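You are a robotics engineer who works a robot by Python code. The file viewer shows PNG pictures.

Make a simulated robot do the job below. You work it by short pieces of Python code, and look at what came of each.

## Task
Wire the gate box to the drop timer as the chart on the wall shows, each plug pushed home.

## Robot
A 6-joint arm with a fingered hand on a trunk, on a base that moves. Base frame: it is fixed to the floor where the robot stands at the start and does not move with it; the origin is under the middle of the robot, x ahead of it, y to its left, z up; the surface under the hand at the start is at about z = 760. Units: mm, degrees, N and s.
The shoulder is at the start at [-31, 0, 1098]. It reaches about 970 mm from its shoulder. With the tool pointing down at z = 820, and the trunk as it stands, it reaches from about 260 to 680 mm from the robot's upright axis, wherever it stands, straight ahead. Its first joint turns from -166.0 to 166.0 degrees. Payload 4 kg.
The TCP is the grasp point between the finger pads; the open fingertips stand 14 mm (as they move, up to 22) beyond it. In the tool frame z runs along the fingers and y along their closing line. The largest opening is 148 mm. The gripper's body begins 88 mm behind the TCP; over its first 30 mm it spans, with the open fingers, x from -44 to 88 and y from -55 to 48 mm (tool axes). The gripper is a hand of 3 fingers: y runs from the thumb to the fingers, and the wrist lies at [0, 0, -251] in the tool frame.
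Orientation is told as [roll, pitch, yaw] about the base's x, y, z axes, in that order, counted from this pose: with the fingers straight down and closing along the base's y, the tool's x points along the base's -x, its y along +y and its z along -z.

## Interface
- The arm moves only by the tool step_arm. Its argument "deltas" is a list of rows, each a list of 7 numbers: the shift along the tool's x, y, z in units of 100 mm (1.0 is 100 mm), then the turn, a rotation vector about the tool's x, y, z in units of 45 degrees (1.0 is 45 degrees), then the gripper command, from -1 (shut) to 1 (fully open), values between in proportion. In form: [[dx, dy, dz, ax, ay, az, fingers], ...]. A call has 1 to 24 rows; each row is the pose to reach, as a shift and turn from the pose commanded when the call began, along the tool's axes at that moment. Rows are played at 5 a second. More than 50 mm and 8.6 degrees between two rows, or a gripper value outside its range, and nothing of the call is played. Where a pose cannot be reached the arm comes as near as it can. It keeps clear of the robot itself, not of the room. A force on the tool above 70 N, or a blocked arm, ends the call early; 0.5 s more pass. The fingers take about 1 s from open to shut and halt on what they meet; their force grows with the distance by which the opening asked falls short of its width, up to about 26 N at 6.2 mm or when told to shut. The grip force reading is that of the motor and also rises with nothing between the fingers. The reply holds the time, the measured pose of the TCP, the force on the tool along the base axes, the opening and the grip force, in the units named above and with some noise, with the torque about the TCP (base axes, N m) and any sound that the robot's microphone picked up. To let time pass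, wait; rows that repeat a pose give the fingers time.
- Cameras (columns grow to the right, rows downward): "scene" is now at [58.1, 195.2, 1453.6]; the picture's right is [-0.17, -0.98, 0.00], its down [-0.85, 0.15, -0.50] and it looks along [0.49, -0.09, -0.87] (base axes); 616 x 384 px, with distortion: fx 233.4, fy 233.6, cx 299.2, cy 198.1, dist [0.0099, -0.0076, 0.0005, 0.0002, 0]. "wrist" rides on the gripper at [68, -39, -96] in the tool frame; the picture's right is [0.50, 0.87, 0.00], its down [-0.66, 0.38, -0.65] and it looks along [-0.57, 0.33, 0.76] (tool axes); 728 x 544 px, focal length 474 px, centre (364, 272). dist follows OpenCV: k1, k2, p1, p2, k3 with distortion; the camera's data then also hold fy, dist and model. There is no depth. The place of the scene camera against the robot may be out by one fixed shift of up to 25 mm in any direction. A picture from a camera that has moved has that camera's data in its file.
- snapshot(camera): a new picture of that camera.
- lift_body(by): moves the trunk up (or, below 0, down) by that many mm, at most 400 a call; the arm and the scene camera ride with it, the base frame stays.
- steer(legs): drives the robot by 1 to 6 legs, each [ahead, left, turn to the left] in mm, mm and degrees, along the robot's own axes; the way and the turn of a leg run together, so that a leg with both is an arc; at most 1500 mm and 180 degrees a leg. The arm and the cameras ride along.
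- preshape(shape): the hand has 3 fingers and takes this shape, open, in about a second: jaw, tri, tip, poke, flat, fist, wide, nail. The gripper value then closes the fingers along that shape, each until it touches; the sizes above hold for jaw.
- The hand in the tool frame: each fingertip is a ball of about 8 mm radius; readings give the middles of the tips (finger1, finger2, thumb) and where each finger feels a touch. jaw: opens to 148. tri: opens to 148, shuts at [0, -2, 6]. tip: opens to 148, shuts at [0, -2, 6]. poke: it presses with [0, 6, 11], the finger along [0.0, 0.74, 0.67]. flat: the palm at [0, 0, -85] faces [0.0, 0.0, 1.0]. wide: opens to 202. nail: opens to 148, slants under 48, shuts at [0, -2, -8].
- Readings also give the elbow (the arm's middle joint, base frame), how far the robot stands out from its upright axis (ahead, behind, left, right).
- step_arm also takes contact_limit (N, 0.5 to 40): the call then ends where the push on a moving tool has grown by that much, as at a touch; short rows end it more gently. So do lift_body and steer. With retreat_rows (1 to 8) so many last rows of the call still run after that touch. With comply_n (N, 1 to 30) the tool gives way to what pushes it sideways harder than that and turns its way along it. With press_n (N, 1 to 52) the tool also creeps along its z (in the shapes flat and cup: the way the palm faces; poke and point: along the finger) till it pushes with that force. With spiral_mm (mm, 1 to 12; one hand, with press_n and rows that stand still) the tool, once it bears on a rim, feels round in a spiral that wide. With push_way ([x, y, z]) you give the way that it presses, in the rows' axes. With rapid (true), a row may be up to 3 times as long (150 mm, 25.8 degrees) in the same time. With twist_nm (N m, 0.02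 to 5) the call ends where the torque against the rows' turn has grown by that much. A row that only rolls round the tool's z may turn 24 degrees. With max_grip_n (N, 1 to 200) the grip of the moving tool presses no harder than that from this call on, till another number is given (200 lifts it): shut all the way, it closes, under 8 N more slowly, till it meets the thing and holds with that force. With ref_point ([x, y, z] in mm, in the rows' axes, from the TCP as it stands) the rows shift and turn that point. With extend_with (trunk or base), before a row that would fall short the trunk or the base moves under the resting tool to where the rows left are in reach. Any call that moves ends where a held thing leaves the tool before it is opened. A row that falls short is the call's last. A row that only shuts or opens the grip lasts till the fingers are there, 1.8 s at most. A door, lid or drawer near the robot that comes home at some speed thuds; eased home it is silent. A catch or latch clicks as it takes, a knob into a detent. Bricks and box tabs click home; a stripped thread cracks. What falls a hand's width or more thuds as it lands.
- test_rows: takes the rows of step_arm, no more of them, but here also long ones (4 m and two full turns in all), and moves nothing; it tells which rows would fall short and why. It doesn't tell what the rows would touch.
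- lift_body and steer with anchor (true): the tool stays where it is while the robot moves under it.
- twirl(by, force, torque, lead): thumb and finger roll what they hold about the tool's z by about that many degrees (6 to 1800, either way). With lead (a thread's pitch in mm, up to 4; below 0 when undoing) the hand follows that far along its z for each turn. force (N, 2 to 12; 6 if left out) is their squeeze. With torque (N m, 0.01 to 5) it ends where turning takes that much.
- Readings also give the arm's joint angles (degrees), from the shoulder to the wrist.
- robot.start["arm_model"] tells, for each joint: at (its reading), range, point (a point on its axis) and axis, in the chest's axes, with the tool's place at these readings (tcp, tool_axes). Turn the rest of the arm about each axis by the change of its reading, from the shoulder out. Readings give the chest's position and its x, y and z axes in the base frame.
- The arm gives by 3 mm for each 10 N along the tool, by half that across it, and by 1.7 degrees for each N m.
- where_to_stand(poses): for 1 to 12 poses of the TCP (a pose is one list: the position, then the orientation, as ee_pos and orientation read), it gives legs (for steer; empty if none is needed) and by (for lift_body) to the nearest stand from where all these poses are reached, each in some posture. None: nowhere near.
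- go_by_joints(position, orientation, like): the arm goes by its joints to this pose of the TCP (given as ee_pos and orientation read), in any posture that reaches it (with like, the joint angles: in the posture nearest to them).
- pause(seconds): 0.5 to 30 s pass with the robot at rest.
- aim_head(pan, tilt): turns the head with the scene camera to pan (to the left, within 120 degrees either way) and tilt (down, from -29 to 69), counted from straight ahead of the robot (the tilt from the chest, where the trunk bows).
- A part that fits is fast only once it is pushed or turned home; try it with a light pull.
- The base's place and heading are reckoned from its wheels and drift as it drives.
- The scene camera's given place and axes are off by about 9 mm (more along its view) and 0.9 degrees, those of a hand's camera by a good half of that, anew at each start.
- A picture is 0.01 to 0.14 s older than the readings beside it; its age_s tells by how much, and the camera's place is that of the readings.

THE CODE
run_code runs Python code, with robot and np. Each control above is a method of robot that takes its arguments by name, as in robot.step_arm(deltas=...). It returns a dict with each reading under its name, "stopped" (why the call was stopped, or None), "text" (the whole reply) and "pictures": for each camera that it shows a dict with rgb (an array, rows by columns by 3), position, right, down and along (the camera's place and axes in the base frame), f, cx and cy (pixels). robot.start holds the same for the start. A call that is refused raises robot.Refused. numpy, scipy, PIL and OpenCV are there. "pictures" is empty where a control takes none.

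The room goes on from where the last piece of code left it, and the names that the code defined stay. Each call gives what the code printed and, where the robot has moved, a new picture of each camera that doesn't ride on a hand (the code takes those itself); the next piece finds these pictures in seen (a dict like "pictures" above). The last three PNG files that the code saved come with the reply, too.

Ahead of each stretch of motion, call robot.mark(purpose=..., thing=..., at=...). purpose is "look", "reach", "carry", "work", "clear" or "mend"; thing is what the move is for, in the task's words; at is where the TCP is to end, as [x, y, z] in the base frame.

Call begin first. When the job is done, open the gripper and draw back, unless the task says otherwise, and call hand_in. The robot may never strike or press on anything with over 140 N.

Request:
begin()

```text
The code runs in /workdir/runs/start0.
time: 0.0
ee_pos: [312.1, 254.2, 1102.9]
orientation: [0.0, 0.0, 0.0]
contact_force: [0.4, 0.1, 0.2]
moment: [-0.02, 0.0, 0.01]
finger_gap: 148.0
finger_force: 0.1
shape: jaw
fingertips: [[70.9, 41.0, 5.7], [-70.9, 40.9, 6.0], [0.4, -81.8, 5.9]]
joint angles: [-40.5, 2.0, 0.0, 105.5, -6.3, 65.8, -47.3]
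elbow: [64.0, 33.1, 1463.2]
trunk travel left (down, up): [-250.0, 67.0]
robot x, y, heading: [-2.1, 0.6, 0.2]
stands out: [394.0, 293.0, 344.0, 260.0]
chest position: [-61.2, -0.9, 1103.0]
chest axes: [[0.988, 0.0, -0.1542], [0.0, 1.0, 0.0], [0.1542, 0.0, 0.988]]
head pan, tilt: [-10.0, 60.0]
at 0 s; pictures: scene
```

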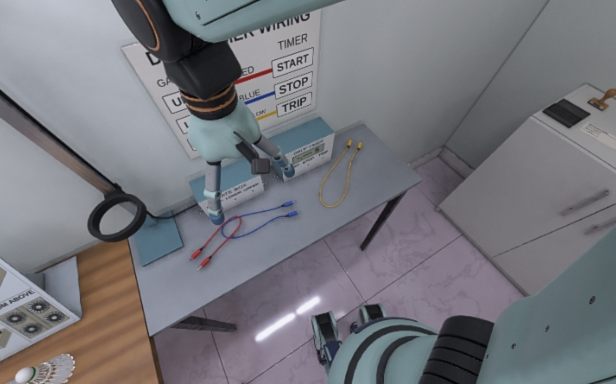

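```python
import numpy as np, json
from PIL import Image
s=robot.start
for k,v in s.items():
    if k not in('pictures',): print(k, v)
for k,v in s['pictures'].items():
    print(k,{a:b for a,b in v.items() if a!='rgb'})
r=robot.snapshot(camera='wrist')
print(r['text'])
w=r['pictures']['wrist']
print({a:b for a,b in w.items() if a!='rgb'})
Image.fromarray(w['rgb']).save('w0.png')
sc=s['pictures']['scene']
Image.fromarray(sc['rgb']).resize((1848,1152),Image.LANCZOS).save('s0.png')
```

```text
stopped None
text time: 0.0
ee_pos: [312.1, 254.2, 1102.9]
orientation: [0.0, 0.0, 0.0]
contact_force: [0.4, 0.1, 0.2]
moment: [-0.02, 0.0, 0.01]
finger_gap: 148.0
finger_force: 0.1
shape: jaw
fingertips: [[70.9, 41.0, 5.7], [-70.9, 40.9, 6.0], [0.4, -81.8, 5.9]]
joint angles: [-40.5, 2.0, 0.0, 105.5, -6.3, 65.8, -47.3]
elbow: [64.0, 33.1, 1463.2]
trunk travel left (down, up): [-250.0, 67.0]
robot x, y, heading: [-2.1, 0.6, 0.2]
stands out: [394.0, 293.0, 344.0, 260.0]
chest position: [-61.2, -0.9, 1103.0]
chest axes: [[0.988, 0.0, -0.1542], [0.0, 1.0, 0.0], [0.1542, 0.0, 0.988]]
head pan, tilt: [-10.0, 60.0]
time 0.0
ee_pos [312.1, 254.2, 1102.9]
orientation [0.0, 0.0, 0.0]
contact_force [0.4, 0.1, 0.2]
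moment [-0.02, 0.0, 0.01]
finger_gap 148.0
finger_force 0.1
shape jaw
fingertips [[70.9, 41.0, 5.7], [-70.9, 40.9, 6.0], [0.4, -81.8, 5.9]]
joint angles [-40.5, 2.0, 0.0, 105.5, -6.3, 65.8, -47.3]
elbow [64.0, 33.1, 1463.2]
trunk travel left (down, up) [-250.0, 67.0]
robot x, y, heading [-2.1, 0.6, 0.2]
stands out [394.0, 293.0, 344.0, 260.0]
chest position [-61.2, -0.9, 1103.0]
chest axes [[0.988, 0.0, -0.1542], [0.0, 1.0, 0.0], [0.1542, 0.0, 0.988]]
head pan, tilt [-10.0, 60.0]
arm_model {'at': [-40.45, 2.03, 0.0, 105.53, -6.3, 65.79, -47.29], 'range': [[-164.0, 164.0], [-84.0, 118.0], [0.0, 0.0], [2.0, 147.0], [-164.0, 164.0], [-115.0, 115.0], [-172.0, 172.0]], 'point': [[30.0, 0.0, -167.5], [30.0, 0.0, 0.0], [33.0, 2.6, 112.2], [69.0, 33.3, 372.8], [158.0, 109.1, 375.7], [328.5, 254.5, 304.8], [339.3, 254.5, 235.6]], 'axis': [[0.0, 0.0, -1.0], [-0.6488, 0.761, 0.0], [0.0, 0.0, 0.0], [-0.6488, 0.761, 0.0], [0.7255, 0.6186, -0.3017], [-0.6701, 0.7349, -0.1047], [0.1543, 0.0, -0.988]], 'slides': [False, False, False, False, False, False, False], 'tcp': [367.2, 254.5, 57.1], 'tool_axes': [[-0.988, 0.0, -0.1543], [0.0, 1.0, 0.0], [0.1543, 0.0, -0.988]]}
scene {'position': array([  58.1,  195.2, 1453.6]), 'right': array([-0.1734, -0.9848,  0.    ]), 'down': array([-0.8527,  0.1501, -0.5004]), 'along': array([ 0.4928, -0.0868, -0.8658]), 'f': 233.4, 'cx': 299.2, 'cy': 198.1, 'fy': 233.6, 'dist': array([ 0.0099, -0.0076,  0.0005,  0.0002,  0.    ]), 'model': 'radial', 'age_s': 0.049}
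wrist {'position': array([ 243.4,  216.7, 1197. ]), 'right': array([-0.5009,  0.8655, -0.0021]), 'down': array([0.6541, 0.3801, 0.6541]), 'along': array([ 0.5669,  0.3262, -0.7564]), 'f': 474.4, 'cx': 364.0, 'cy': 272.0, 'age_s': 0.045}
taken
{'position': array([ 243.4,  216.7, 1197. ]), 'right': array([-0.5009,  0.8655, -0.0021]), 'down': array([0.6541, 0.3801, 0.6541]), 'along': array([ 0.5669,  0.3262, -0.7564]), 'f': 474.4, 'cx': 364.0, 'cy': 272.0, 'age_s': 0.045}
at 0 s; pictures: w0.png, s0.png
```

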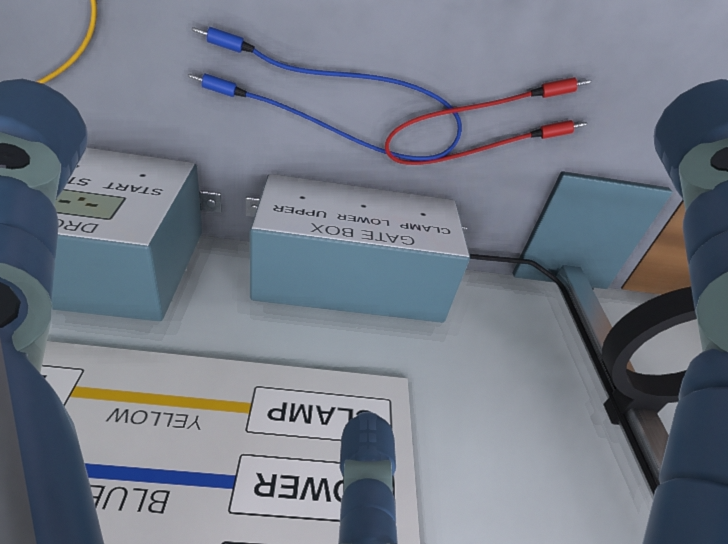

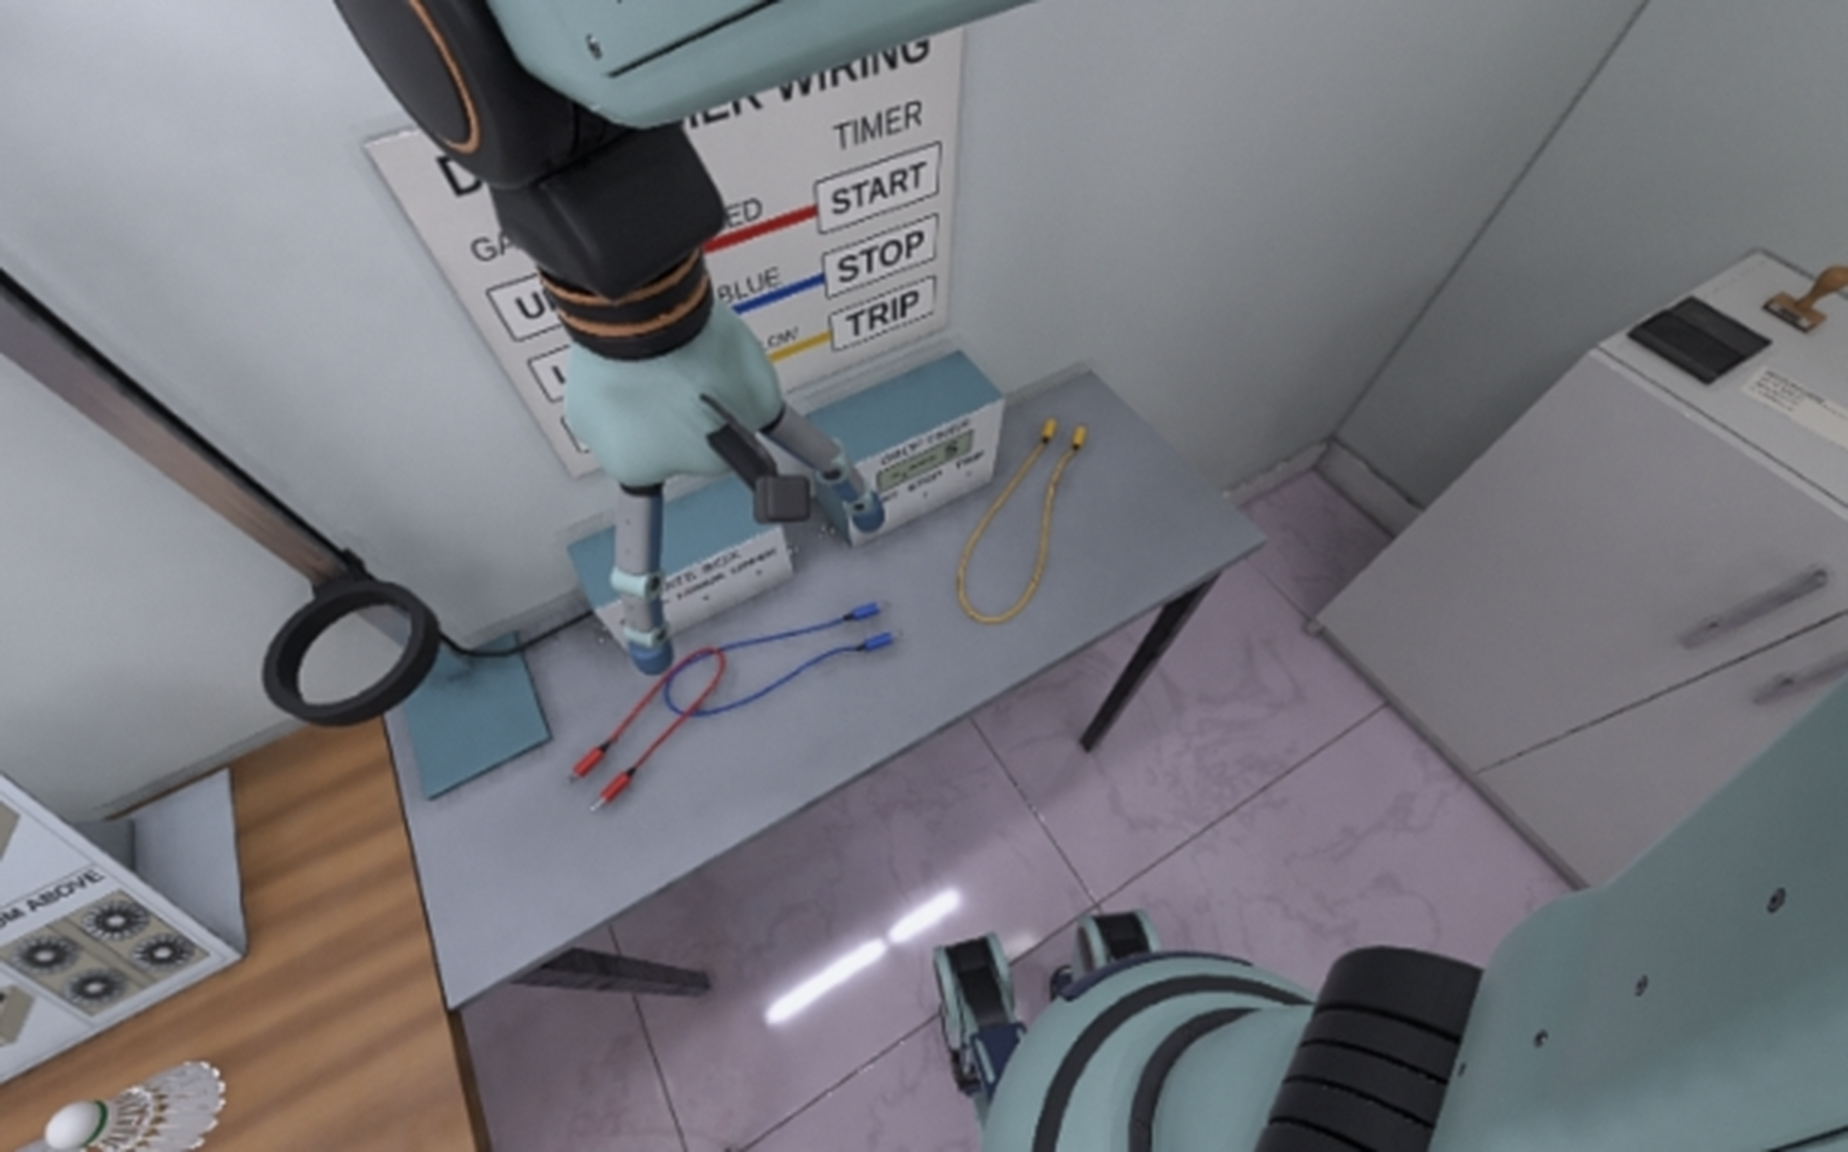

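```python
import cv2
from scipy.spatial.transform import Rotation as Rot
np.set_printoptions(precision=2,suppress=True,linewidth=150)
def ray(c,u,v):
    if 'dist' in c and c['dist'] is not None:
        K=np.array([[c['f'],0,c['cx']],[0,c.get('fy',c['f']),c['cy']],[0,0,1]])
        p=cv2.undistortPoints(np.array([[[u,v]]],float),K,np.array(c['dist']))[0,0]
    else: p=np.array([(u-c['cx'])/c['f'],(v-c['cy'])/c['f']])
    d=p[0]*np.array(c['right'])+p[1]*np.array(c['down'])+np.array(c['along'])
    return np.array(c['position'],float),d/np.linalg.norm(d)
def onz(c,u,v,z):
    o,d=ray(c,u,v); return o+d*(z-o[2])/d[2]
def proj(c,P):
    P=np.array(P,float)-c['position']
    x=P@c['right'];y=P@c['down'];z=P@c['along']
    x=x/z;y=y/z
    if 'dist' in c:
        k1,k2,p1,p2,k3=c['dist'];r2=x*x+y*y;g=1+k1*r2+k2*r2**2+k3*r2**3
        x,y=x*g+2*p1*x*y+p2*(r2+2*x*x),y*g+p1*(r2+2*y*y)+2*p2*x*y
    return np.array([c['cx']+c['f']*x,c['cy']+c.get('fy',c['f'])*y]).T
def tri(obs):
    A=np.zeros((3,3));b=np.zeros(3);rs=[]
    for c,u,v in obs:
        o,d=ray(c,u,v);M=np.eye(3)-np.outer(d,d);A+=M;b+=M@o;rs.append((o,d))
    P=np.linalg.solve(A,b)
    return P,[round(float(np.linalg.norm(np.cross(P-o,d))),1) for o,d in rs]
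def crop(c,x0,y0,x1,y1,k,name,rot=False):
    im=Image.fromarray(c['rgb'][y0:y1,x0:x1]).resize(((x1-x0)*k,(y1-y0)*k),Image.BICUBIC)
    if rot: im=im.rotate(180)
    im.save(name)
w0=w; s0=sc
crop(w0,150,0,620,330,4,'a.png')
crop(s0,170,100,390,290,8,'b.png')
crop(w0,0,100,260,340,5,'c.png')
```

```text
at 0 s; pictures: a.png, b.png, c.png
```

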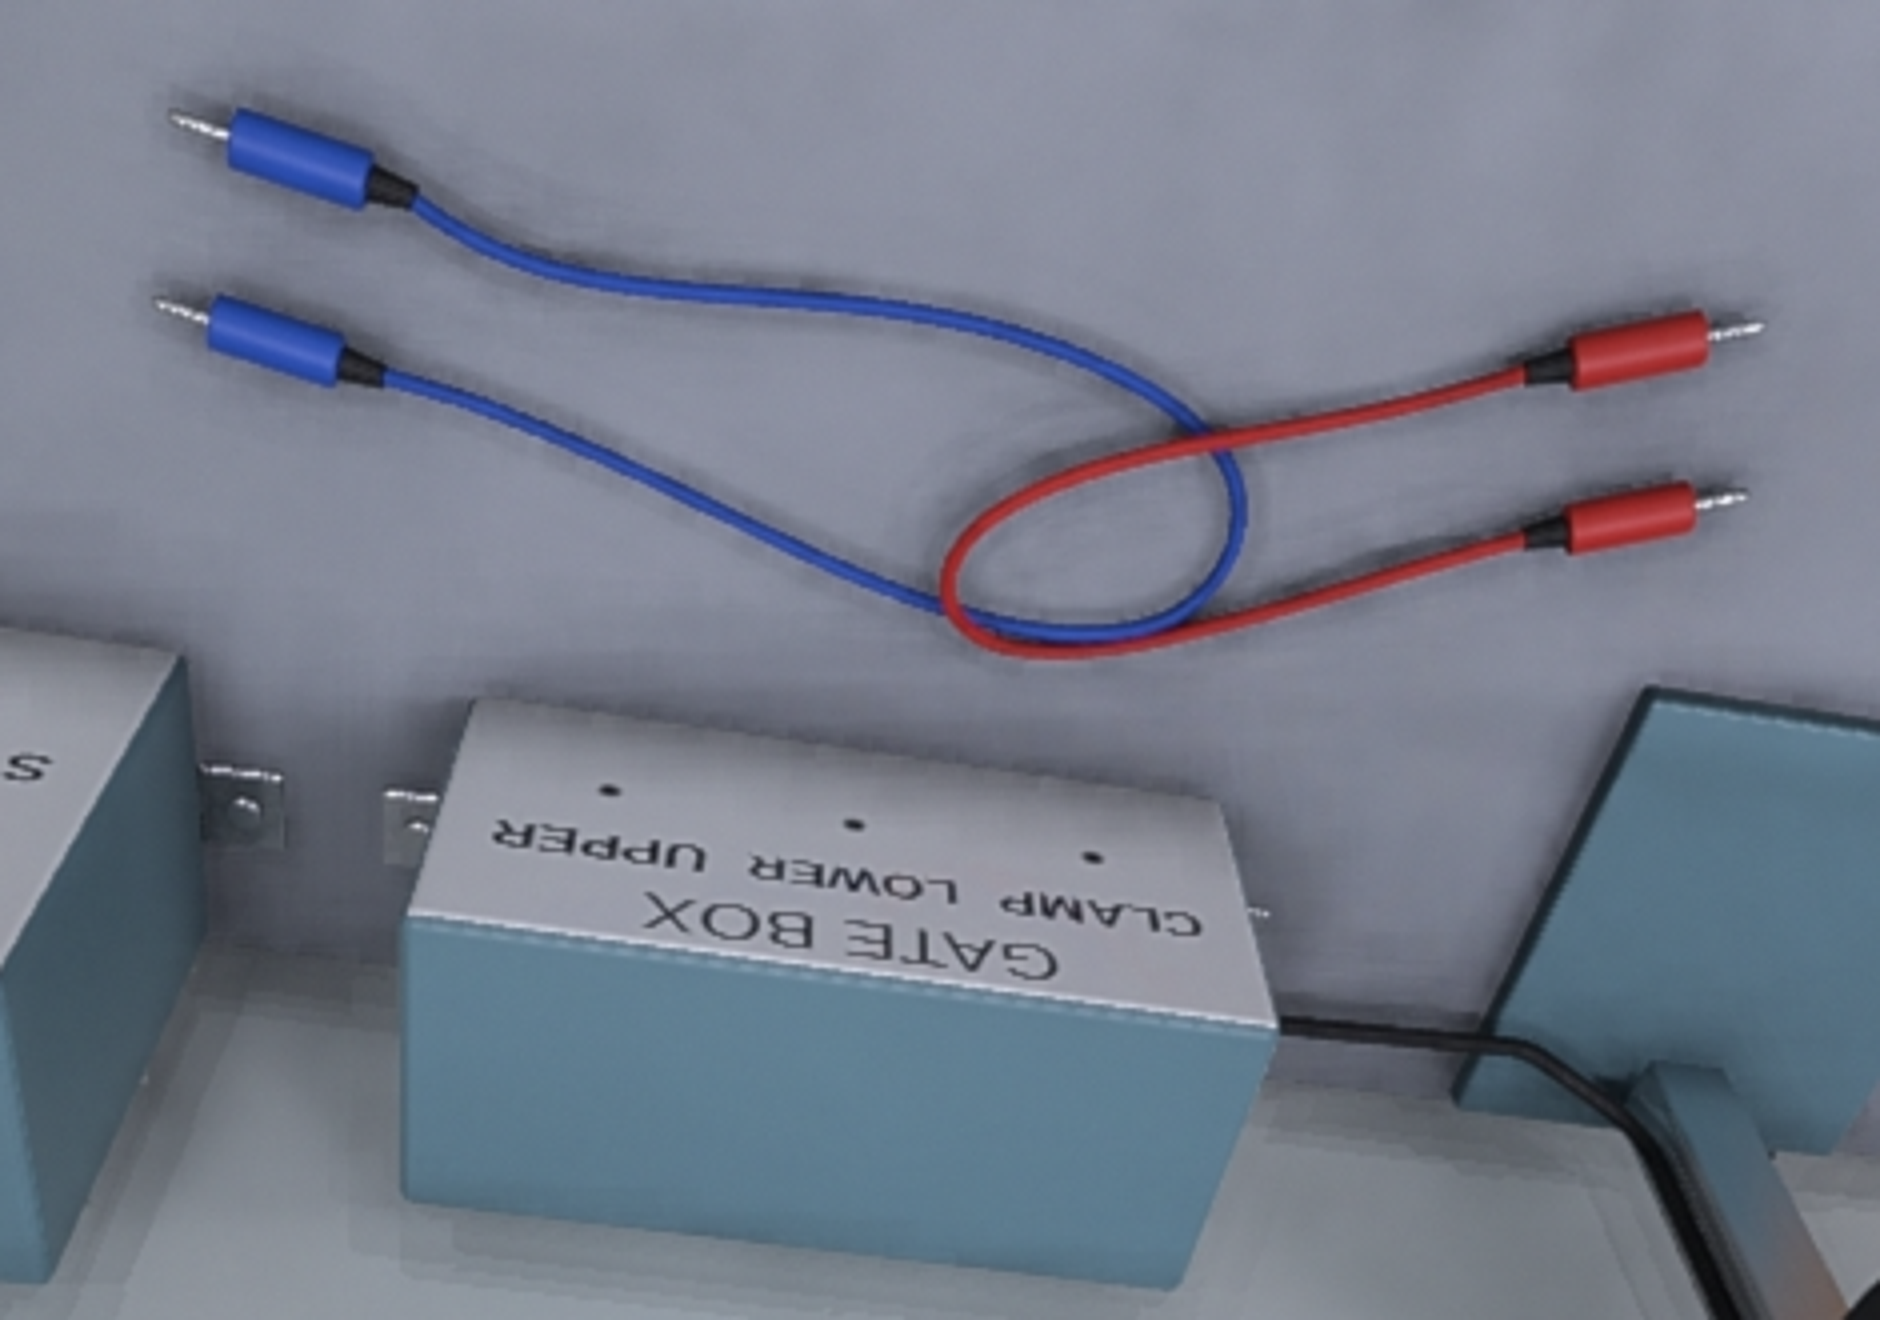

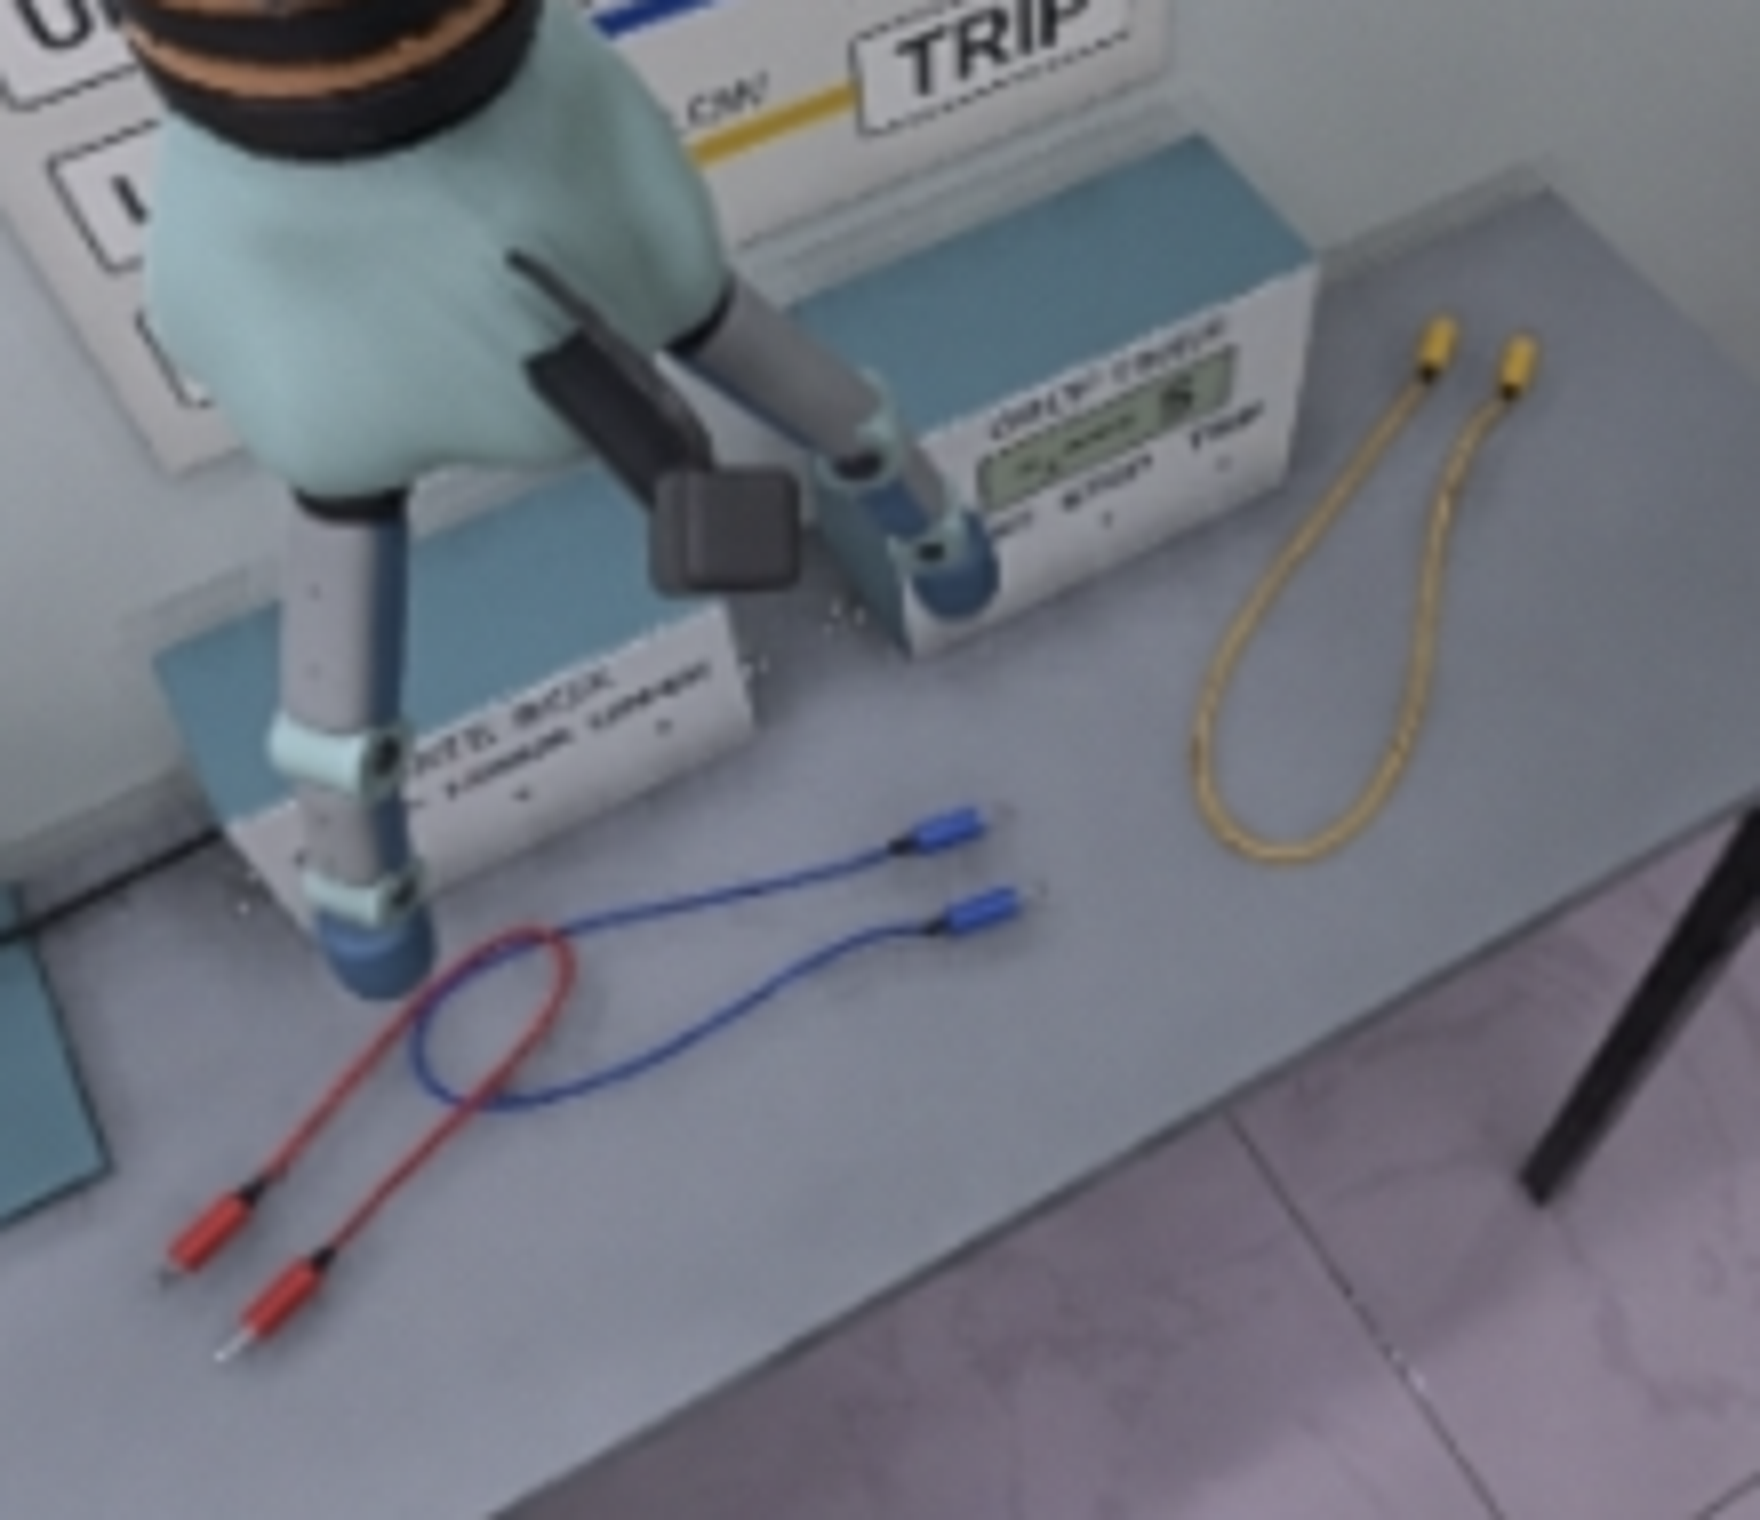

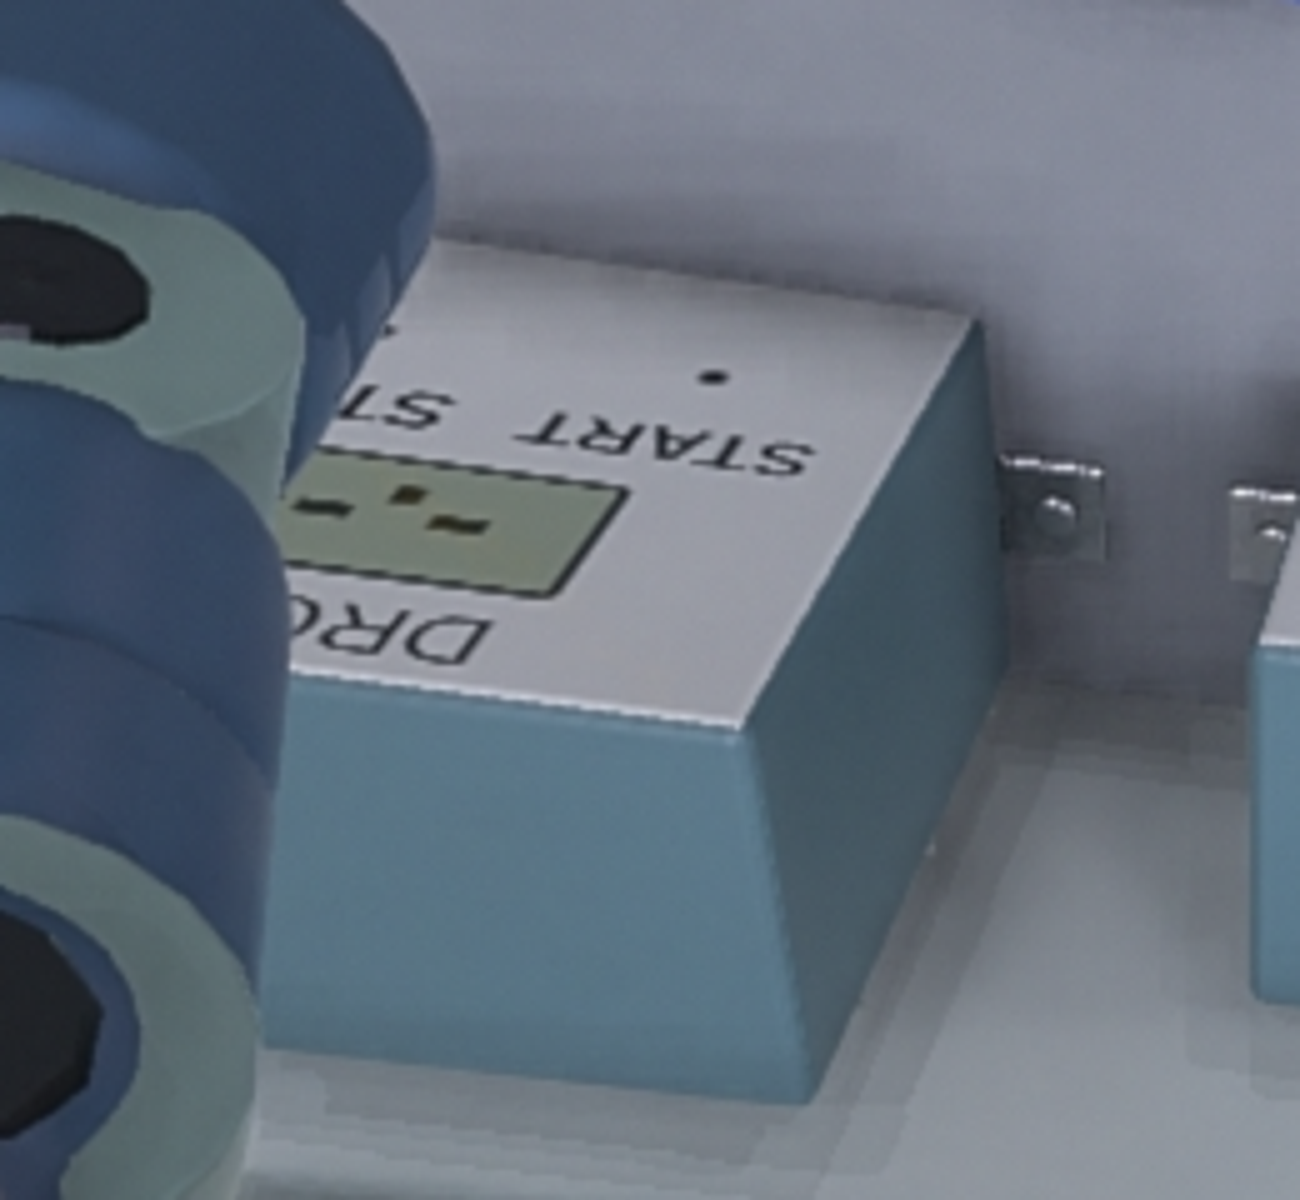

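```python
A=lambda x,y:(150+(x+.5)/4-.5,(y+.5)/4-.5)
B=lambda x,y:(170+(x+.5)/8-.5,100+(y+.5)/8-.5)
C=lambda x,y:((x+.5)/5-.5,100+(y+.5)/5-.5)
pts={'blueN':(A(300,160),B(982,910)),'blueF':(A(274,340),B(950,830)),'redN':(A(1638,350),B(283,1297)),'redF':(A(1630,517),B(210,1230)),
'upper':(A(609,790),B(664,728)),'lower':(A(853,824),B(522,795)),'gbBR':(A(475,700),B(755,735)),'gbTR':(A(410,915),B(722,603)),'gbTL':(A(1278,1022),B(228,826)),'gbTLback':(A(1180,1288),B(155,660)),'tmBL':(A(180,655),B(915,660))}
for k,(a,b) in pts.items():
    print(k,tri([(w0,*a),(s0,*b)]),onz(w0,*a,766),onz(s0,*b,766))
print('gate bottom',onz(w0,*A(475,700),760),onz(w0,*A(1217,802),760))
print('timer bottom',onz(w0,*C(978,318),760),onz(w0,*C(440,240),760), onz(s0,*B(915,660),760),onz(s0,*B(1287,485),760))
for n,p in dict(nl=(449,1007),nr=(1266,541),fr=(1090,370),fl=(385,720)).items(): print(n,onz(s0,p[0]/3,p[1]/3,760))
for n,p in dict(y1=(1438,342),y2=(1520,365),y1b=(1428,375),y2b=(1510,395),loop=(1280,855)).items(): print(n,onz(s0,*B(*p),766))
for n,(a,b) in dict(bN=((172,120),(415,198)),bF=((155,302),(385,378)),rN=((1763,327),(1525,375)),rF=((1748,495),(1524,538))).items():
    p,q=onz(w0,*A(*a),767),onz(w0,*A(*b),767);print(n,p,q,np.linalg.norm(p-q),np.degrees(np.arctan2(*(p-q)[[1,0]])))
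```

```text
blueN (array([428.91, 159.09, 695.84]), [4.8, 4.8]) [401.06 170.94 766.  ] [396.7  158.49 766.  ]
blueF (array([487.65, 165.57, 667.04]), [4.6, 4.6]) [440.   178.42 766.  ] [435.91 165.79 766.  ]
redN (array([285.49, 436.61, 773.63]), [3.7, 3.7]) [288.52 444.11 766.  ] [285.42 436.09 766.  ]
redF (array([314.  , 461.81, 777.15]), [3.2, 3.2]) [318.19 471.28 766.  ] [315.62 463.57 766.  ]
upper (array([403.83, 261.98, 930.28]), [3.7, 3.7]) [508.84 293.37 766.  ] [507.22 280.25 766.  ]
lower (array([434.25, 325.27, 851.81]), [3.0, 3.0]) [485.64 354.43 766.  ] [484.17 342.03 766.  ]
gbBR (array([484.2 , 245.24, 790.43]), [5.6, 5.6]) [501.74 252.39 766.  ] [496.83 241.78 766.  ]
gbTR (array([ 274.14,  219.55, 1159.86]), [2.2, 2.2]) [573.43 262.72 766.  ] [569.14 249.52 766.  ]
gbTL (array([414.79, 416.83, 887.13]), [0.4, 0.4]) [482.42 495.4  766.  ] [490.48 463.99 766.  ]
gbTLback (array([485.47, 442.91, 893.27]), [0.6, 0.6]) [587.9  537.95 766.  ] [581.7  499.07 766.  ]
tmBL (array([774.51, 154.04, 392.58]), [1.5, 1.5]) [527.09 183.45 766.  ] [523.44 168.15 766.  ]
gate bottom [505.34 252.89 760.  ] [433.8  437.56 760.  ]
timer bottom [530.55 183.44 760.  ] [567.47  85.73 760.  ] [527.5  167.92 760.  ] [595.55 -19.54 760.  ]
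nl [119.99 572.21 760.  ]
nr [ 449.09 -320.2   760.  ]
fr [ 763.54 -202.8   760.  ]
fl [397.32 673.65 760.  ]
y1 [ 665.33 -112.39  766.  ]
y2 [ 643.8  -147.63  766.  ]
y1b [ 645.39 -101.61  766.  ]
y2b [ 626.11 -137.09  766.  ]
loop [400.35  32.17 766.  ]
bN [406.61 145.42 767.  ] [395.63 194.78 767.  ] 50.566124243869936 -77.45649782982255
bF [444.73 153.08 767.  ] [435.12 203.03 767.  ] 50.863293791053444 -79.1120488872215
rN [270.82 463.88 767.  ] [305.29 425.62 767.  ] 51.4966705250129 132.02020039867557
rF [300.11 490.74 767.  ] [334.58 452.63 767.  ] 51.38697303202309 132.13127962358715
at 0 s; pictures: none, as the robot has not moved
```

```python
from scipy.optimize import least_squares
AM=robot.start['arm_model']
PSI=np.radians(21.0)
U=np.array([np.cos(PSI),np.sin(PSI),0]);V=np.array([-np.sin(PSI),np.cos(PSI),0]);Z=np.array([0,0,1.])
uv=lambda P:np.array([np.dot(P,U),np.dot(P,V),np.array(P)[...,2]]).T
W=lambda u,v,z:u*U+v*V+z*Z
def onu(c,a,b,u):
    o,d=ray(c,a,b);return o+d*(u-o@U)/(d@U)
for n,p in dict(upper=A(609,790),lower=A(853,824),clamp=A(1093,857),gTR=A(410,915),gTL=A(1278,1022),gBR=A(475,700),gBL=A(1217,802),start=C(713,377),tTL=C(740,725),tBL=C(978,318)).items(): print(n,uv(onu(w0,*p,562)))
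for n,p in dict(upper=B(664,728),lower=B(522,795),stop=B(1106,520),trip=B(1223,464),tTR=B(1316,262),tBR=B(1287,485),tBL=B(915,660)).items(): print('scene',n,uv(onu(s0,*p,554)))
print('gate back',uv(onz(w0,*A(405,1195),860)))
print('ring',tri([(w0,690,340),(s0,117,217)]))
P,_=tri([(w0,690,340),(s0,117,217)]);print(uv(P))
print('ring clamp',tri([(w0,622,410),(s0,113,192)]))
print('post',uv(onz(w0,*A(1690,1090),768)),'plate',uv(onz(w0,*A(1650,690),768)))
red=[(1525,375),(1400,408),(1220,440),(1100,468),(1000,512),(955,560),(950,605),(990,645),(1060,655),(1160,640),(1300,603),(1524,538)]
blue=[(415,198),(480,245),(580,278),(720,295),(900,312),(1050,345),(1150,388),(1215,450),(1240,515),(1215,585),(1150,628),(1060,635),(950,608),(800,550),(600,455),(480,403),(385,378)]
yel=[(1428,375),(1370,455),(1290,560),(1225,660),(1198,750),(1215,820),(1280,855),(1350,825),(1405,745),(1430,640),(1437,530),(1465,440),(1510,395)]
for n,L,c,f in(('red',red,w0,A),('blue',blue,w0,A),('yel',yel,s0,B)):
    P=np.array([onz(c,*f(*p),763) for p in L]);print(n,np.linalg.norm(np.diff(P,axis=0),axis=1).sum());print(uv(P)[:,:2].round().tolist())
R0=np.diag([-1.,1,-1])
def ori2R(o): return Rot.from_euler('xyz',o,degrees=True).as_matrix()@R0
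def R2ori(R): return Rot.from_matrix(R@R0.T).as_euler('xyz',degrees=True)
chest=(np.array(s['chest position']),np.array(s['chest axes']).T)
def fk(q,ch=None,pts=False):
    ch=ch or chest
    R=np.eye(3);t=np.zeros(3);out=[]
    for i in range(7):
        a=np.array(AM['axis'][i]);p=np.array(AM['point'][i]);out.append(ch[0]+ch[1]@(R@p+t))
        if i==2: continue
        Ri=Rot.from_rotvec(a/np.linalg.norm(a)*np.radians(q[i]-AM['at'][i])).as_matrix()
        t=R@(p-Ri@p)+t;R=R@Ri
    P=ch[0]+ch[1]@(R@np.array(AM['tcp'])+t);RR=ch[1]@R@np.array(AM['tool_axes']).T
    return (P,RR,out) if pts else (P,RR)
def ik(P,R,q0,ch=None):
    idx=[0,1,3,4,5,6]
    def f(x):
        q=np.zeros(7);q[idx]=x;p,r=fk(q,ch)
        return np.r_[p-P,200*Rot.from_matrix(r@R.T).as_rotvec()]
    r=least_squares(f,np.array(q0,float)[idx],method='lm');q=np.zeros(7);q[idx]=r.x
    return q,np.linalg.norm(r.fun)
def Rgrip(psi,th,az=-90):
    # psi: pin heading (deg, base); th: lean from vertical; az: tool azimuth of the finger on top
    f=np.array([np.cos(np.radians(psi)),np.sin(np.radians(psi)),0]);t=np.radians(th)
    z=f*np.sin(t)-Z*np.cos(t);e=f*np.cos(t)+Z*np.sin(t);g=np.cross(z,e)
    a=np.radians(az)
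    return np.c_[e*np.cos(a)-g*np.sin(a),e*np.sin(a)+g*np.cos(a),z]
T={'bF':([440,178,772],-79),'bN':([401,171,772],-77.5),'rF':([318,471,772],132),'rN':([288,444,772],132),'y1':([668,-100,772],-28),'y2':([647,-135,772],-30)}
for n,v in dict(clamp=213,lower=154,upper=95,start=-58,stop=-118,trip=-178).items():
    T[n]=(W(540,v,805),21);T[n+'_b']=(W(480,v,815),21)
for az in(-90,30):
    print('az',az)
    for n,(P,psi) in T.items():
        q0=[-20,40,0,110,{True:60,False:-60}[psi<0] if psi!=21 else 0,-40,-160 if az==-90 else 80]
        print(n,*ik(np.array(P,float),Rgrip(psi,50,az),q0))
```

```text
upper [562.    93.09 794.46]
lower [562.   154.06 794.79]
clamp [562.   215.59 794.92]
gTR [562.    55.43 855.62]
gTL [562.   254.   853.95]
gBR [562.    55.09 760.68]
gBL [562.   253.16 759.65]
start [562.   -59.46 793.85]
tTL [562.   -20.57 894.79]
tBL [562.   -19.37 758.39]
scene upper [554.    83.48 796.52]
scene lower [554.   146.51 797.42]
scene stop [ 554.   -132.53  792.95]
scene trip [ 554.   -195.23  792.6 ]
scene tTR [ 554.   -230.07  898.25]
scene tBR [ 554.   -236.3   751.83]
scene tBL [554.   -32.89 757.8 ]
gate back [644.55  55.41 860.  ]
ring (array([361.12, 572.59, 956.9 ]), [3.1, 3.1])
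[542.33 405.14 956.9 ]
ring clamp (array([446.22, 602.93, 953.57]), [4.0, 4.0])
post [631.97 418.01 768.  ] plate [507.72 349.21 768.  ]
red 298.44348439611827
[[439.0, 290.0], [451.0, 264.0], [464.0, 225.0], [475.0, 199.0], [490.0, 178.0], [503.0, 170.0], [515.0, 171.0], [524.0, 183.0], [524.0, 201.0], [516.0, 225.0], [501.0, 256.0], [476.0, 304.0]]
blue 440.8644011193661
[[440.0, 39.0], [448.0, 53.0], [451.0, 75.0], [450.0, 106.0], [447.0, 146.0], [449.0, 181.0], [455.0, 206.0], [467.0, 225.0], [481.0, 235.0], [500.0, 234.0], [514.0, 221.0], [519.0, 200.0], [516.0, 171.0], [507.0, 132.0], [491.0, 83.0], [483.0, 54.0], [481.0, 33.0]]
yel 610.9672789626125
[[568.0, -328.0], [542.0, -274.0], [510.0, -206.0], [480.0, -150.0], [447.0, -114.0], [414.0, -101.0], [386.0, -115.0], [383.0, -148.0], [403.0, -192.0], [442.0, -234.0], [489.0, -274.0], [526.0, -319.0], [537.0, -355.0]]
az -90
bF [ -38.91   60.06    0.     82.22  129.05  -71.86 -205.91] 1.6499197106516116e-13
bN [ -41.12   56.91    0.     91.78  127.64  -68.41 -200.32] 1.0638743674115033e-13
rF [ -33.48   60.67    0.     79.2  -124.45  -58.04 -140.02] 4.686845470357065e-13
rN [ -32.84   56.88    0.     89.52 -121.17  -54.81 -146.85] 4.318172623119106e-13
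y1 [   0.93   54.58    0.     92.01   44.52  -29.68 -202.2 ] 6.664382754096019e-13
y2 [   4.1    53.35    0.     95.8    39.62  -30.98 -197.49] 4.856062306004321e-13
clamp [ -47.51   46.54    0.    115.64   36.62  -43.27 -196.1 ] 1.9969563728591547e-13
clamp_b [ -51.58   43.34    0.    125.88   37.3   -49.51 -191.37] 2.004113450980067e-13
lower [ -40.26   44.64    0.    120.28   26.35  -44.54 -191.51] 1.7481577470063177e-13
lower_b [ -43.5    41.6     0.    130.87   27.    -51.57 -187.72] 2.1846265347261266e-13
upper [ -32.3    43.26    0.    123.41   16.18  -45.45 -188.05] 1.3630080033321332e-13
upper_b [ -34.35   40.32    0.    134.29   16.56  -53.17 -185.52] 7.357295703949124e-13
start [ -10.3    41.87    0.    123.99  -10.37  -44.4  -180.76] 3.3622525940328793e-13
start_b [  -8.44   38.77    0.    134.92  -11.18  -52.14 -182.28] 4.680524197394115e-13
stop [  -2.13   42.28    0.    121.22  -21.11  -42.71 -176.81] 4.89960815132204e-13
stop_b [   0.98   38.95    0.    131.89  -22.17  -49.79 -179.67] 3.126689459513774e-13
trip [   5.33   43.3     0.    116.87  -32.2   -40.78 -171.45] 3.373331683319374e-13
trip_b [   9.32   39.75    0.    127.2   -33.21  -47.1  -175.36] 3.118119493006456e-13
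az 30
bF [-38.91  60.06   0.    82.21 129.04 -71.86  34.08] 3.7364235048686577e-13
bN [-41.11  56.91   0.    91.77 127.64 -68.41  39.67] 4.751767032526253e-13
rF [ -33.48   60.67    0.     79.21 -124.45  -58.03   99.98] 7.287004033845328e-13
rN [ -32.84   56.88    0.     89.53 -121.17  -54.81   93.14] 2.7343684179871177e-13
y1 [  0.93  54.58   0.    92.    44.53 -29.68  37.79] 5.498125011330067e-13
y2 [  4.1   53.35   0.    95.8   39.63 -30.98  42.5 ] 5.955729310022983e-13
clamp [-47.52  46.54   0.   115.63  36.63 -43.27  43.89] 3.697654620691147e-13
clamp_b [-51.59  43.34   0.   125.88  37.3  -49.5   48.63] 3.091774904011175e-13
lower [-40.27  44.64   0.   120.28  26.36 -44.54  48.49] 5.227437380395899e-13
lower_b [-43.51  41.6    0.   130.87  27.01 -51.57  52.27] 2.903562694234998e-13
upper [-32.3   43.26   0.   123.41  16.19 -45.45  51.95] 3.6976021695300127e-13
upper_b [-34.36  40.32   0.   134.29  16.57 -53.16  54.48] 1.0552070575891424e-12
start [-10.3   41.87   0.   123.99 -10.37 -44.4   59.24] 8.05950188142622e-13
start_b [ -8.45  38.76   0.   134.92 -11.18 -52.14  57.72] 2.4409522196389143e-13
stop [ -2.13  42.27   0.   121.22 -21.11 -42.71  63.18] 2.4816376595662564e-13
stop_b [  0.97  38.95   0.   131.89 -22.16 -49.79  60.33] 2.6520411368245006e-13
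trip [  5.32  43.3    0.   116.87 -32.19 -40.78  68.54] 1.5448566337433587e-13
trip_b [  9.31  39.75   0.   127.2  -33.21 -47.1   64.64] 4.254182275835648e-13
at 0 s; pictures: none, as the robot has not moved
```

```python
from PIL import ImageDraw
def over(c,box,k,name,pts=(),lines=(),rot=False,col=(255,0,255)):
    x0,y0,x1,y1=box
    im=Image.fromarray(c['rgb'][y0:y1,x0:x1]).resize(((x1-x0)*k,(y1-y0)*k),Image.BICUBIC);d=ImageDraw.Draw(im)
    f=lambda p:((p[0]-x0+.5)*k-.5,(p[1]-y0+.5)*k-.5)
    for P in pts:
        x,y=f(proj(c,P) if len(P)==3 else P);d.ellipse([x-3,y-3,x+3,y+3],outline=(0,255,0),width=2)
    for L in lines: d.line([f(proj(c,P)) for P in L],fill=col,width=1)
    if rot: im=im.rotate(180)
    im.save(name)
P0=np.array(s['ee_pos']);Rr=ori2R(s['orientation'])
tips=[P0+Rr@np.array(t) for t in s['fingertips']]
cp=w0['position'];h=11
cube=lambda a,b,c:cp+w0['right']*a+w0['down']*b+w0['along']*c
L=[[cube(-h,-h,z),cube(h,-h,z),cube(h,h,z),cube(-h,h,z),cube(-h,-h,z)] for z in(0,-22)]
over(s0,(160,60,330,240),8,'a.png',tips+[cp,P0,P0+Rr@[0,0,-85],P0+Rr@[0,0,-136]],L)
over(w0,(0,0,728,544),2,'b.png',tips+[P0])
for t in tips+[P0]: print(proj(w0,t))
```

```text
[693.04  96.77]
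[359.11 418.29]
[20.49 93.59]
[357.18 262.85]
at 0 s; pictures: a.png, b.png
```

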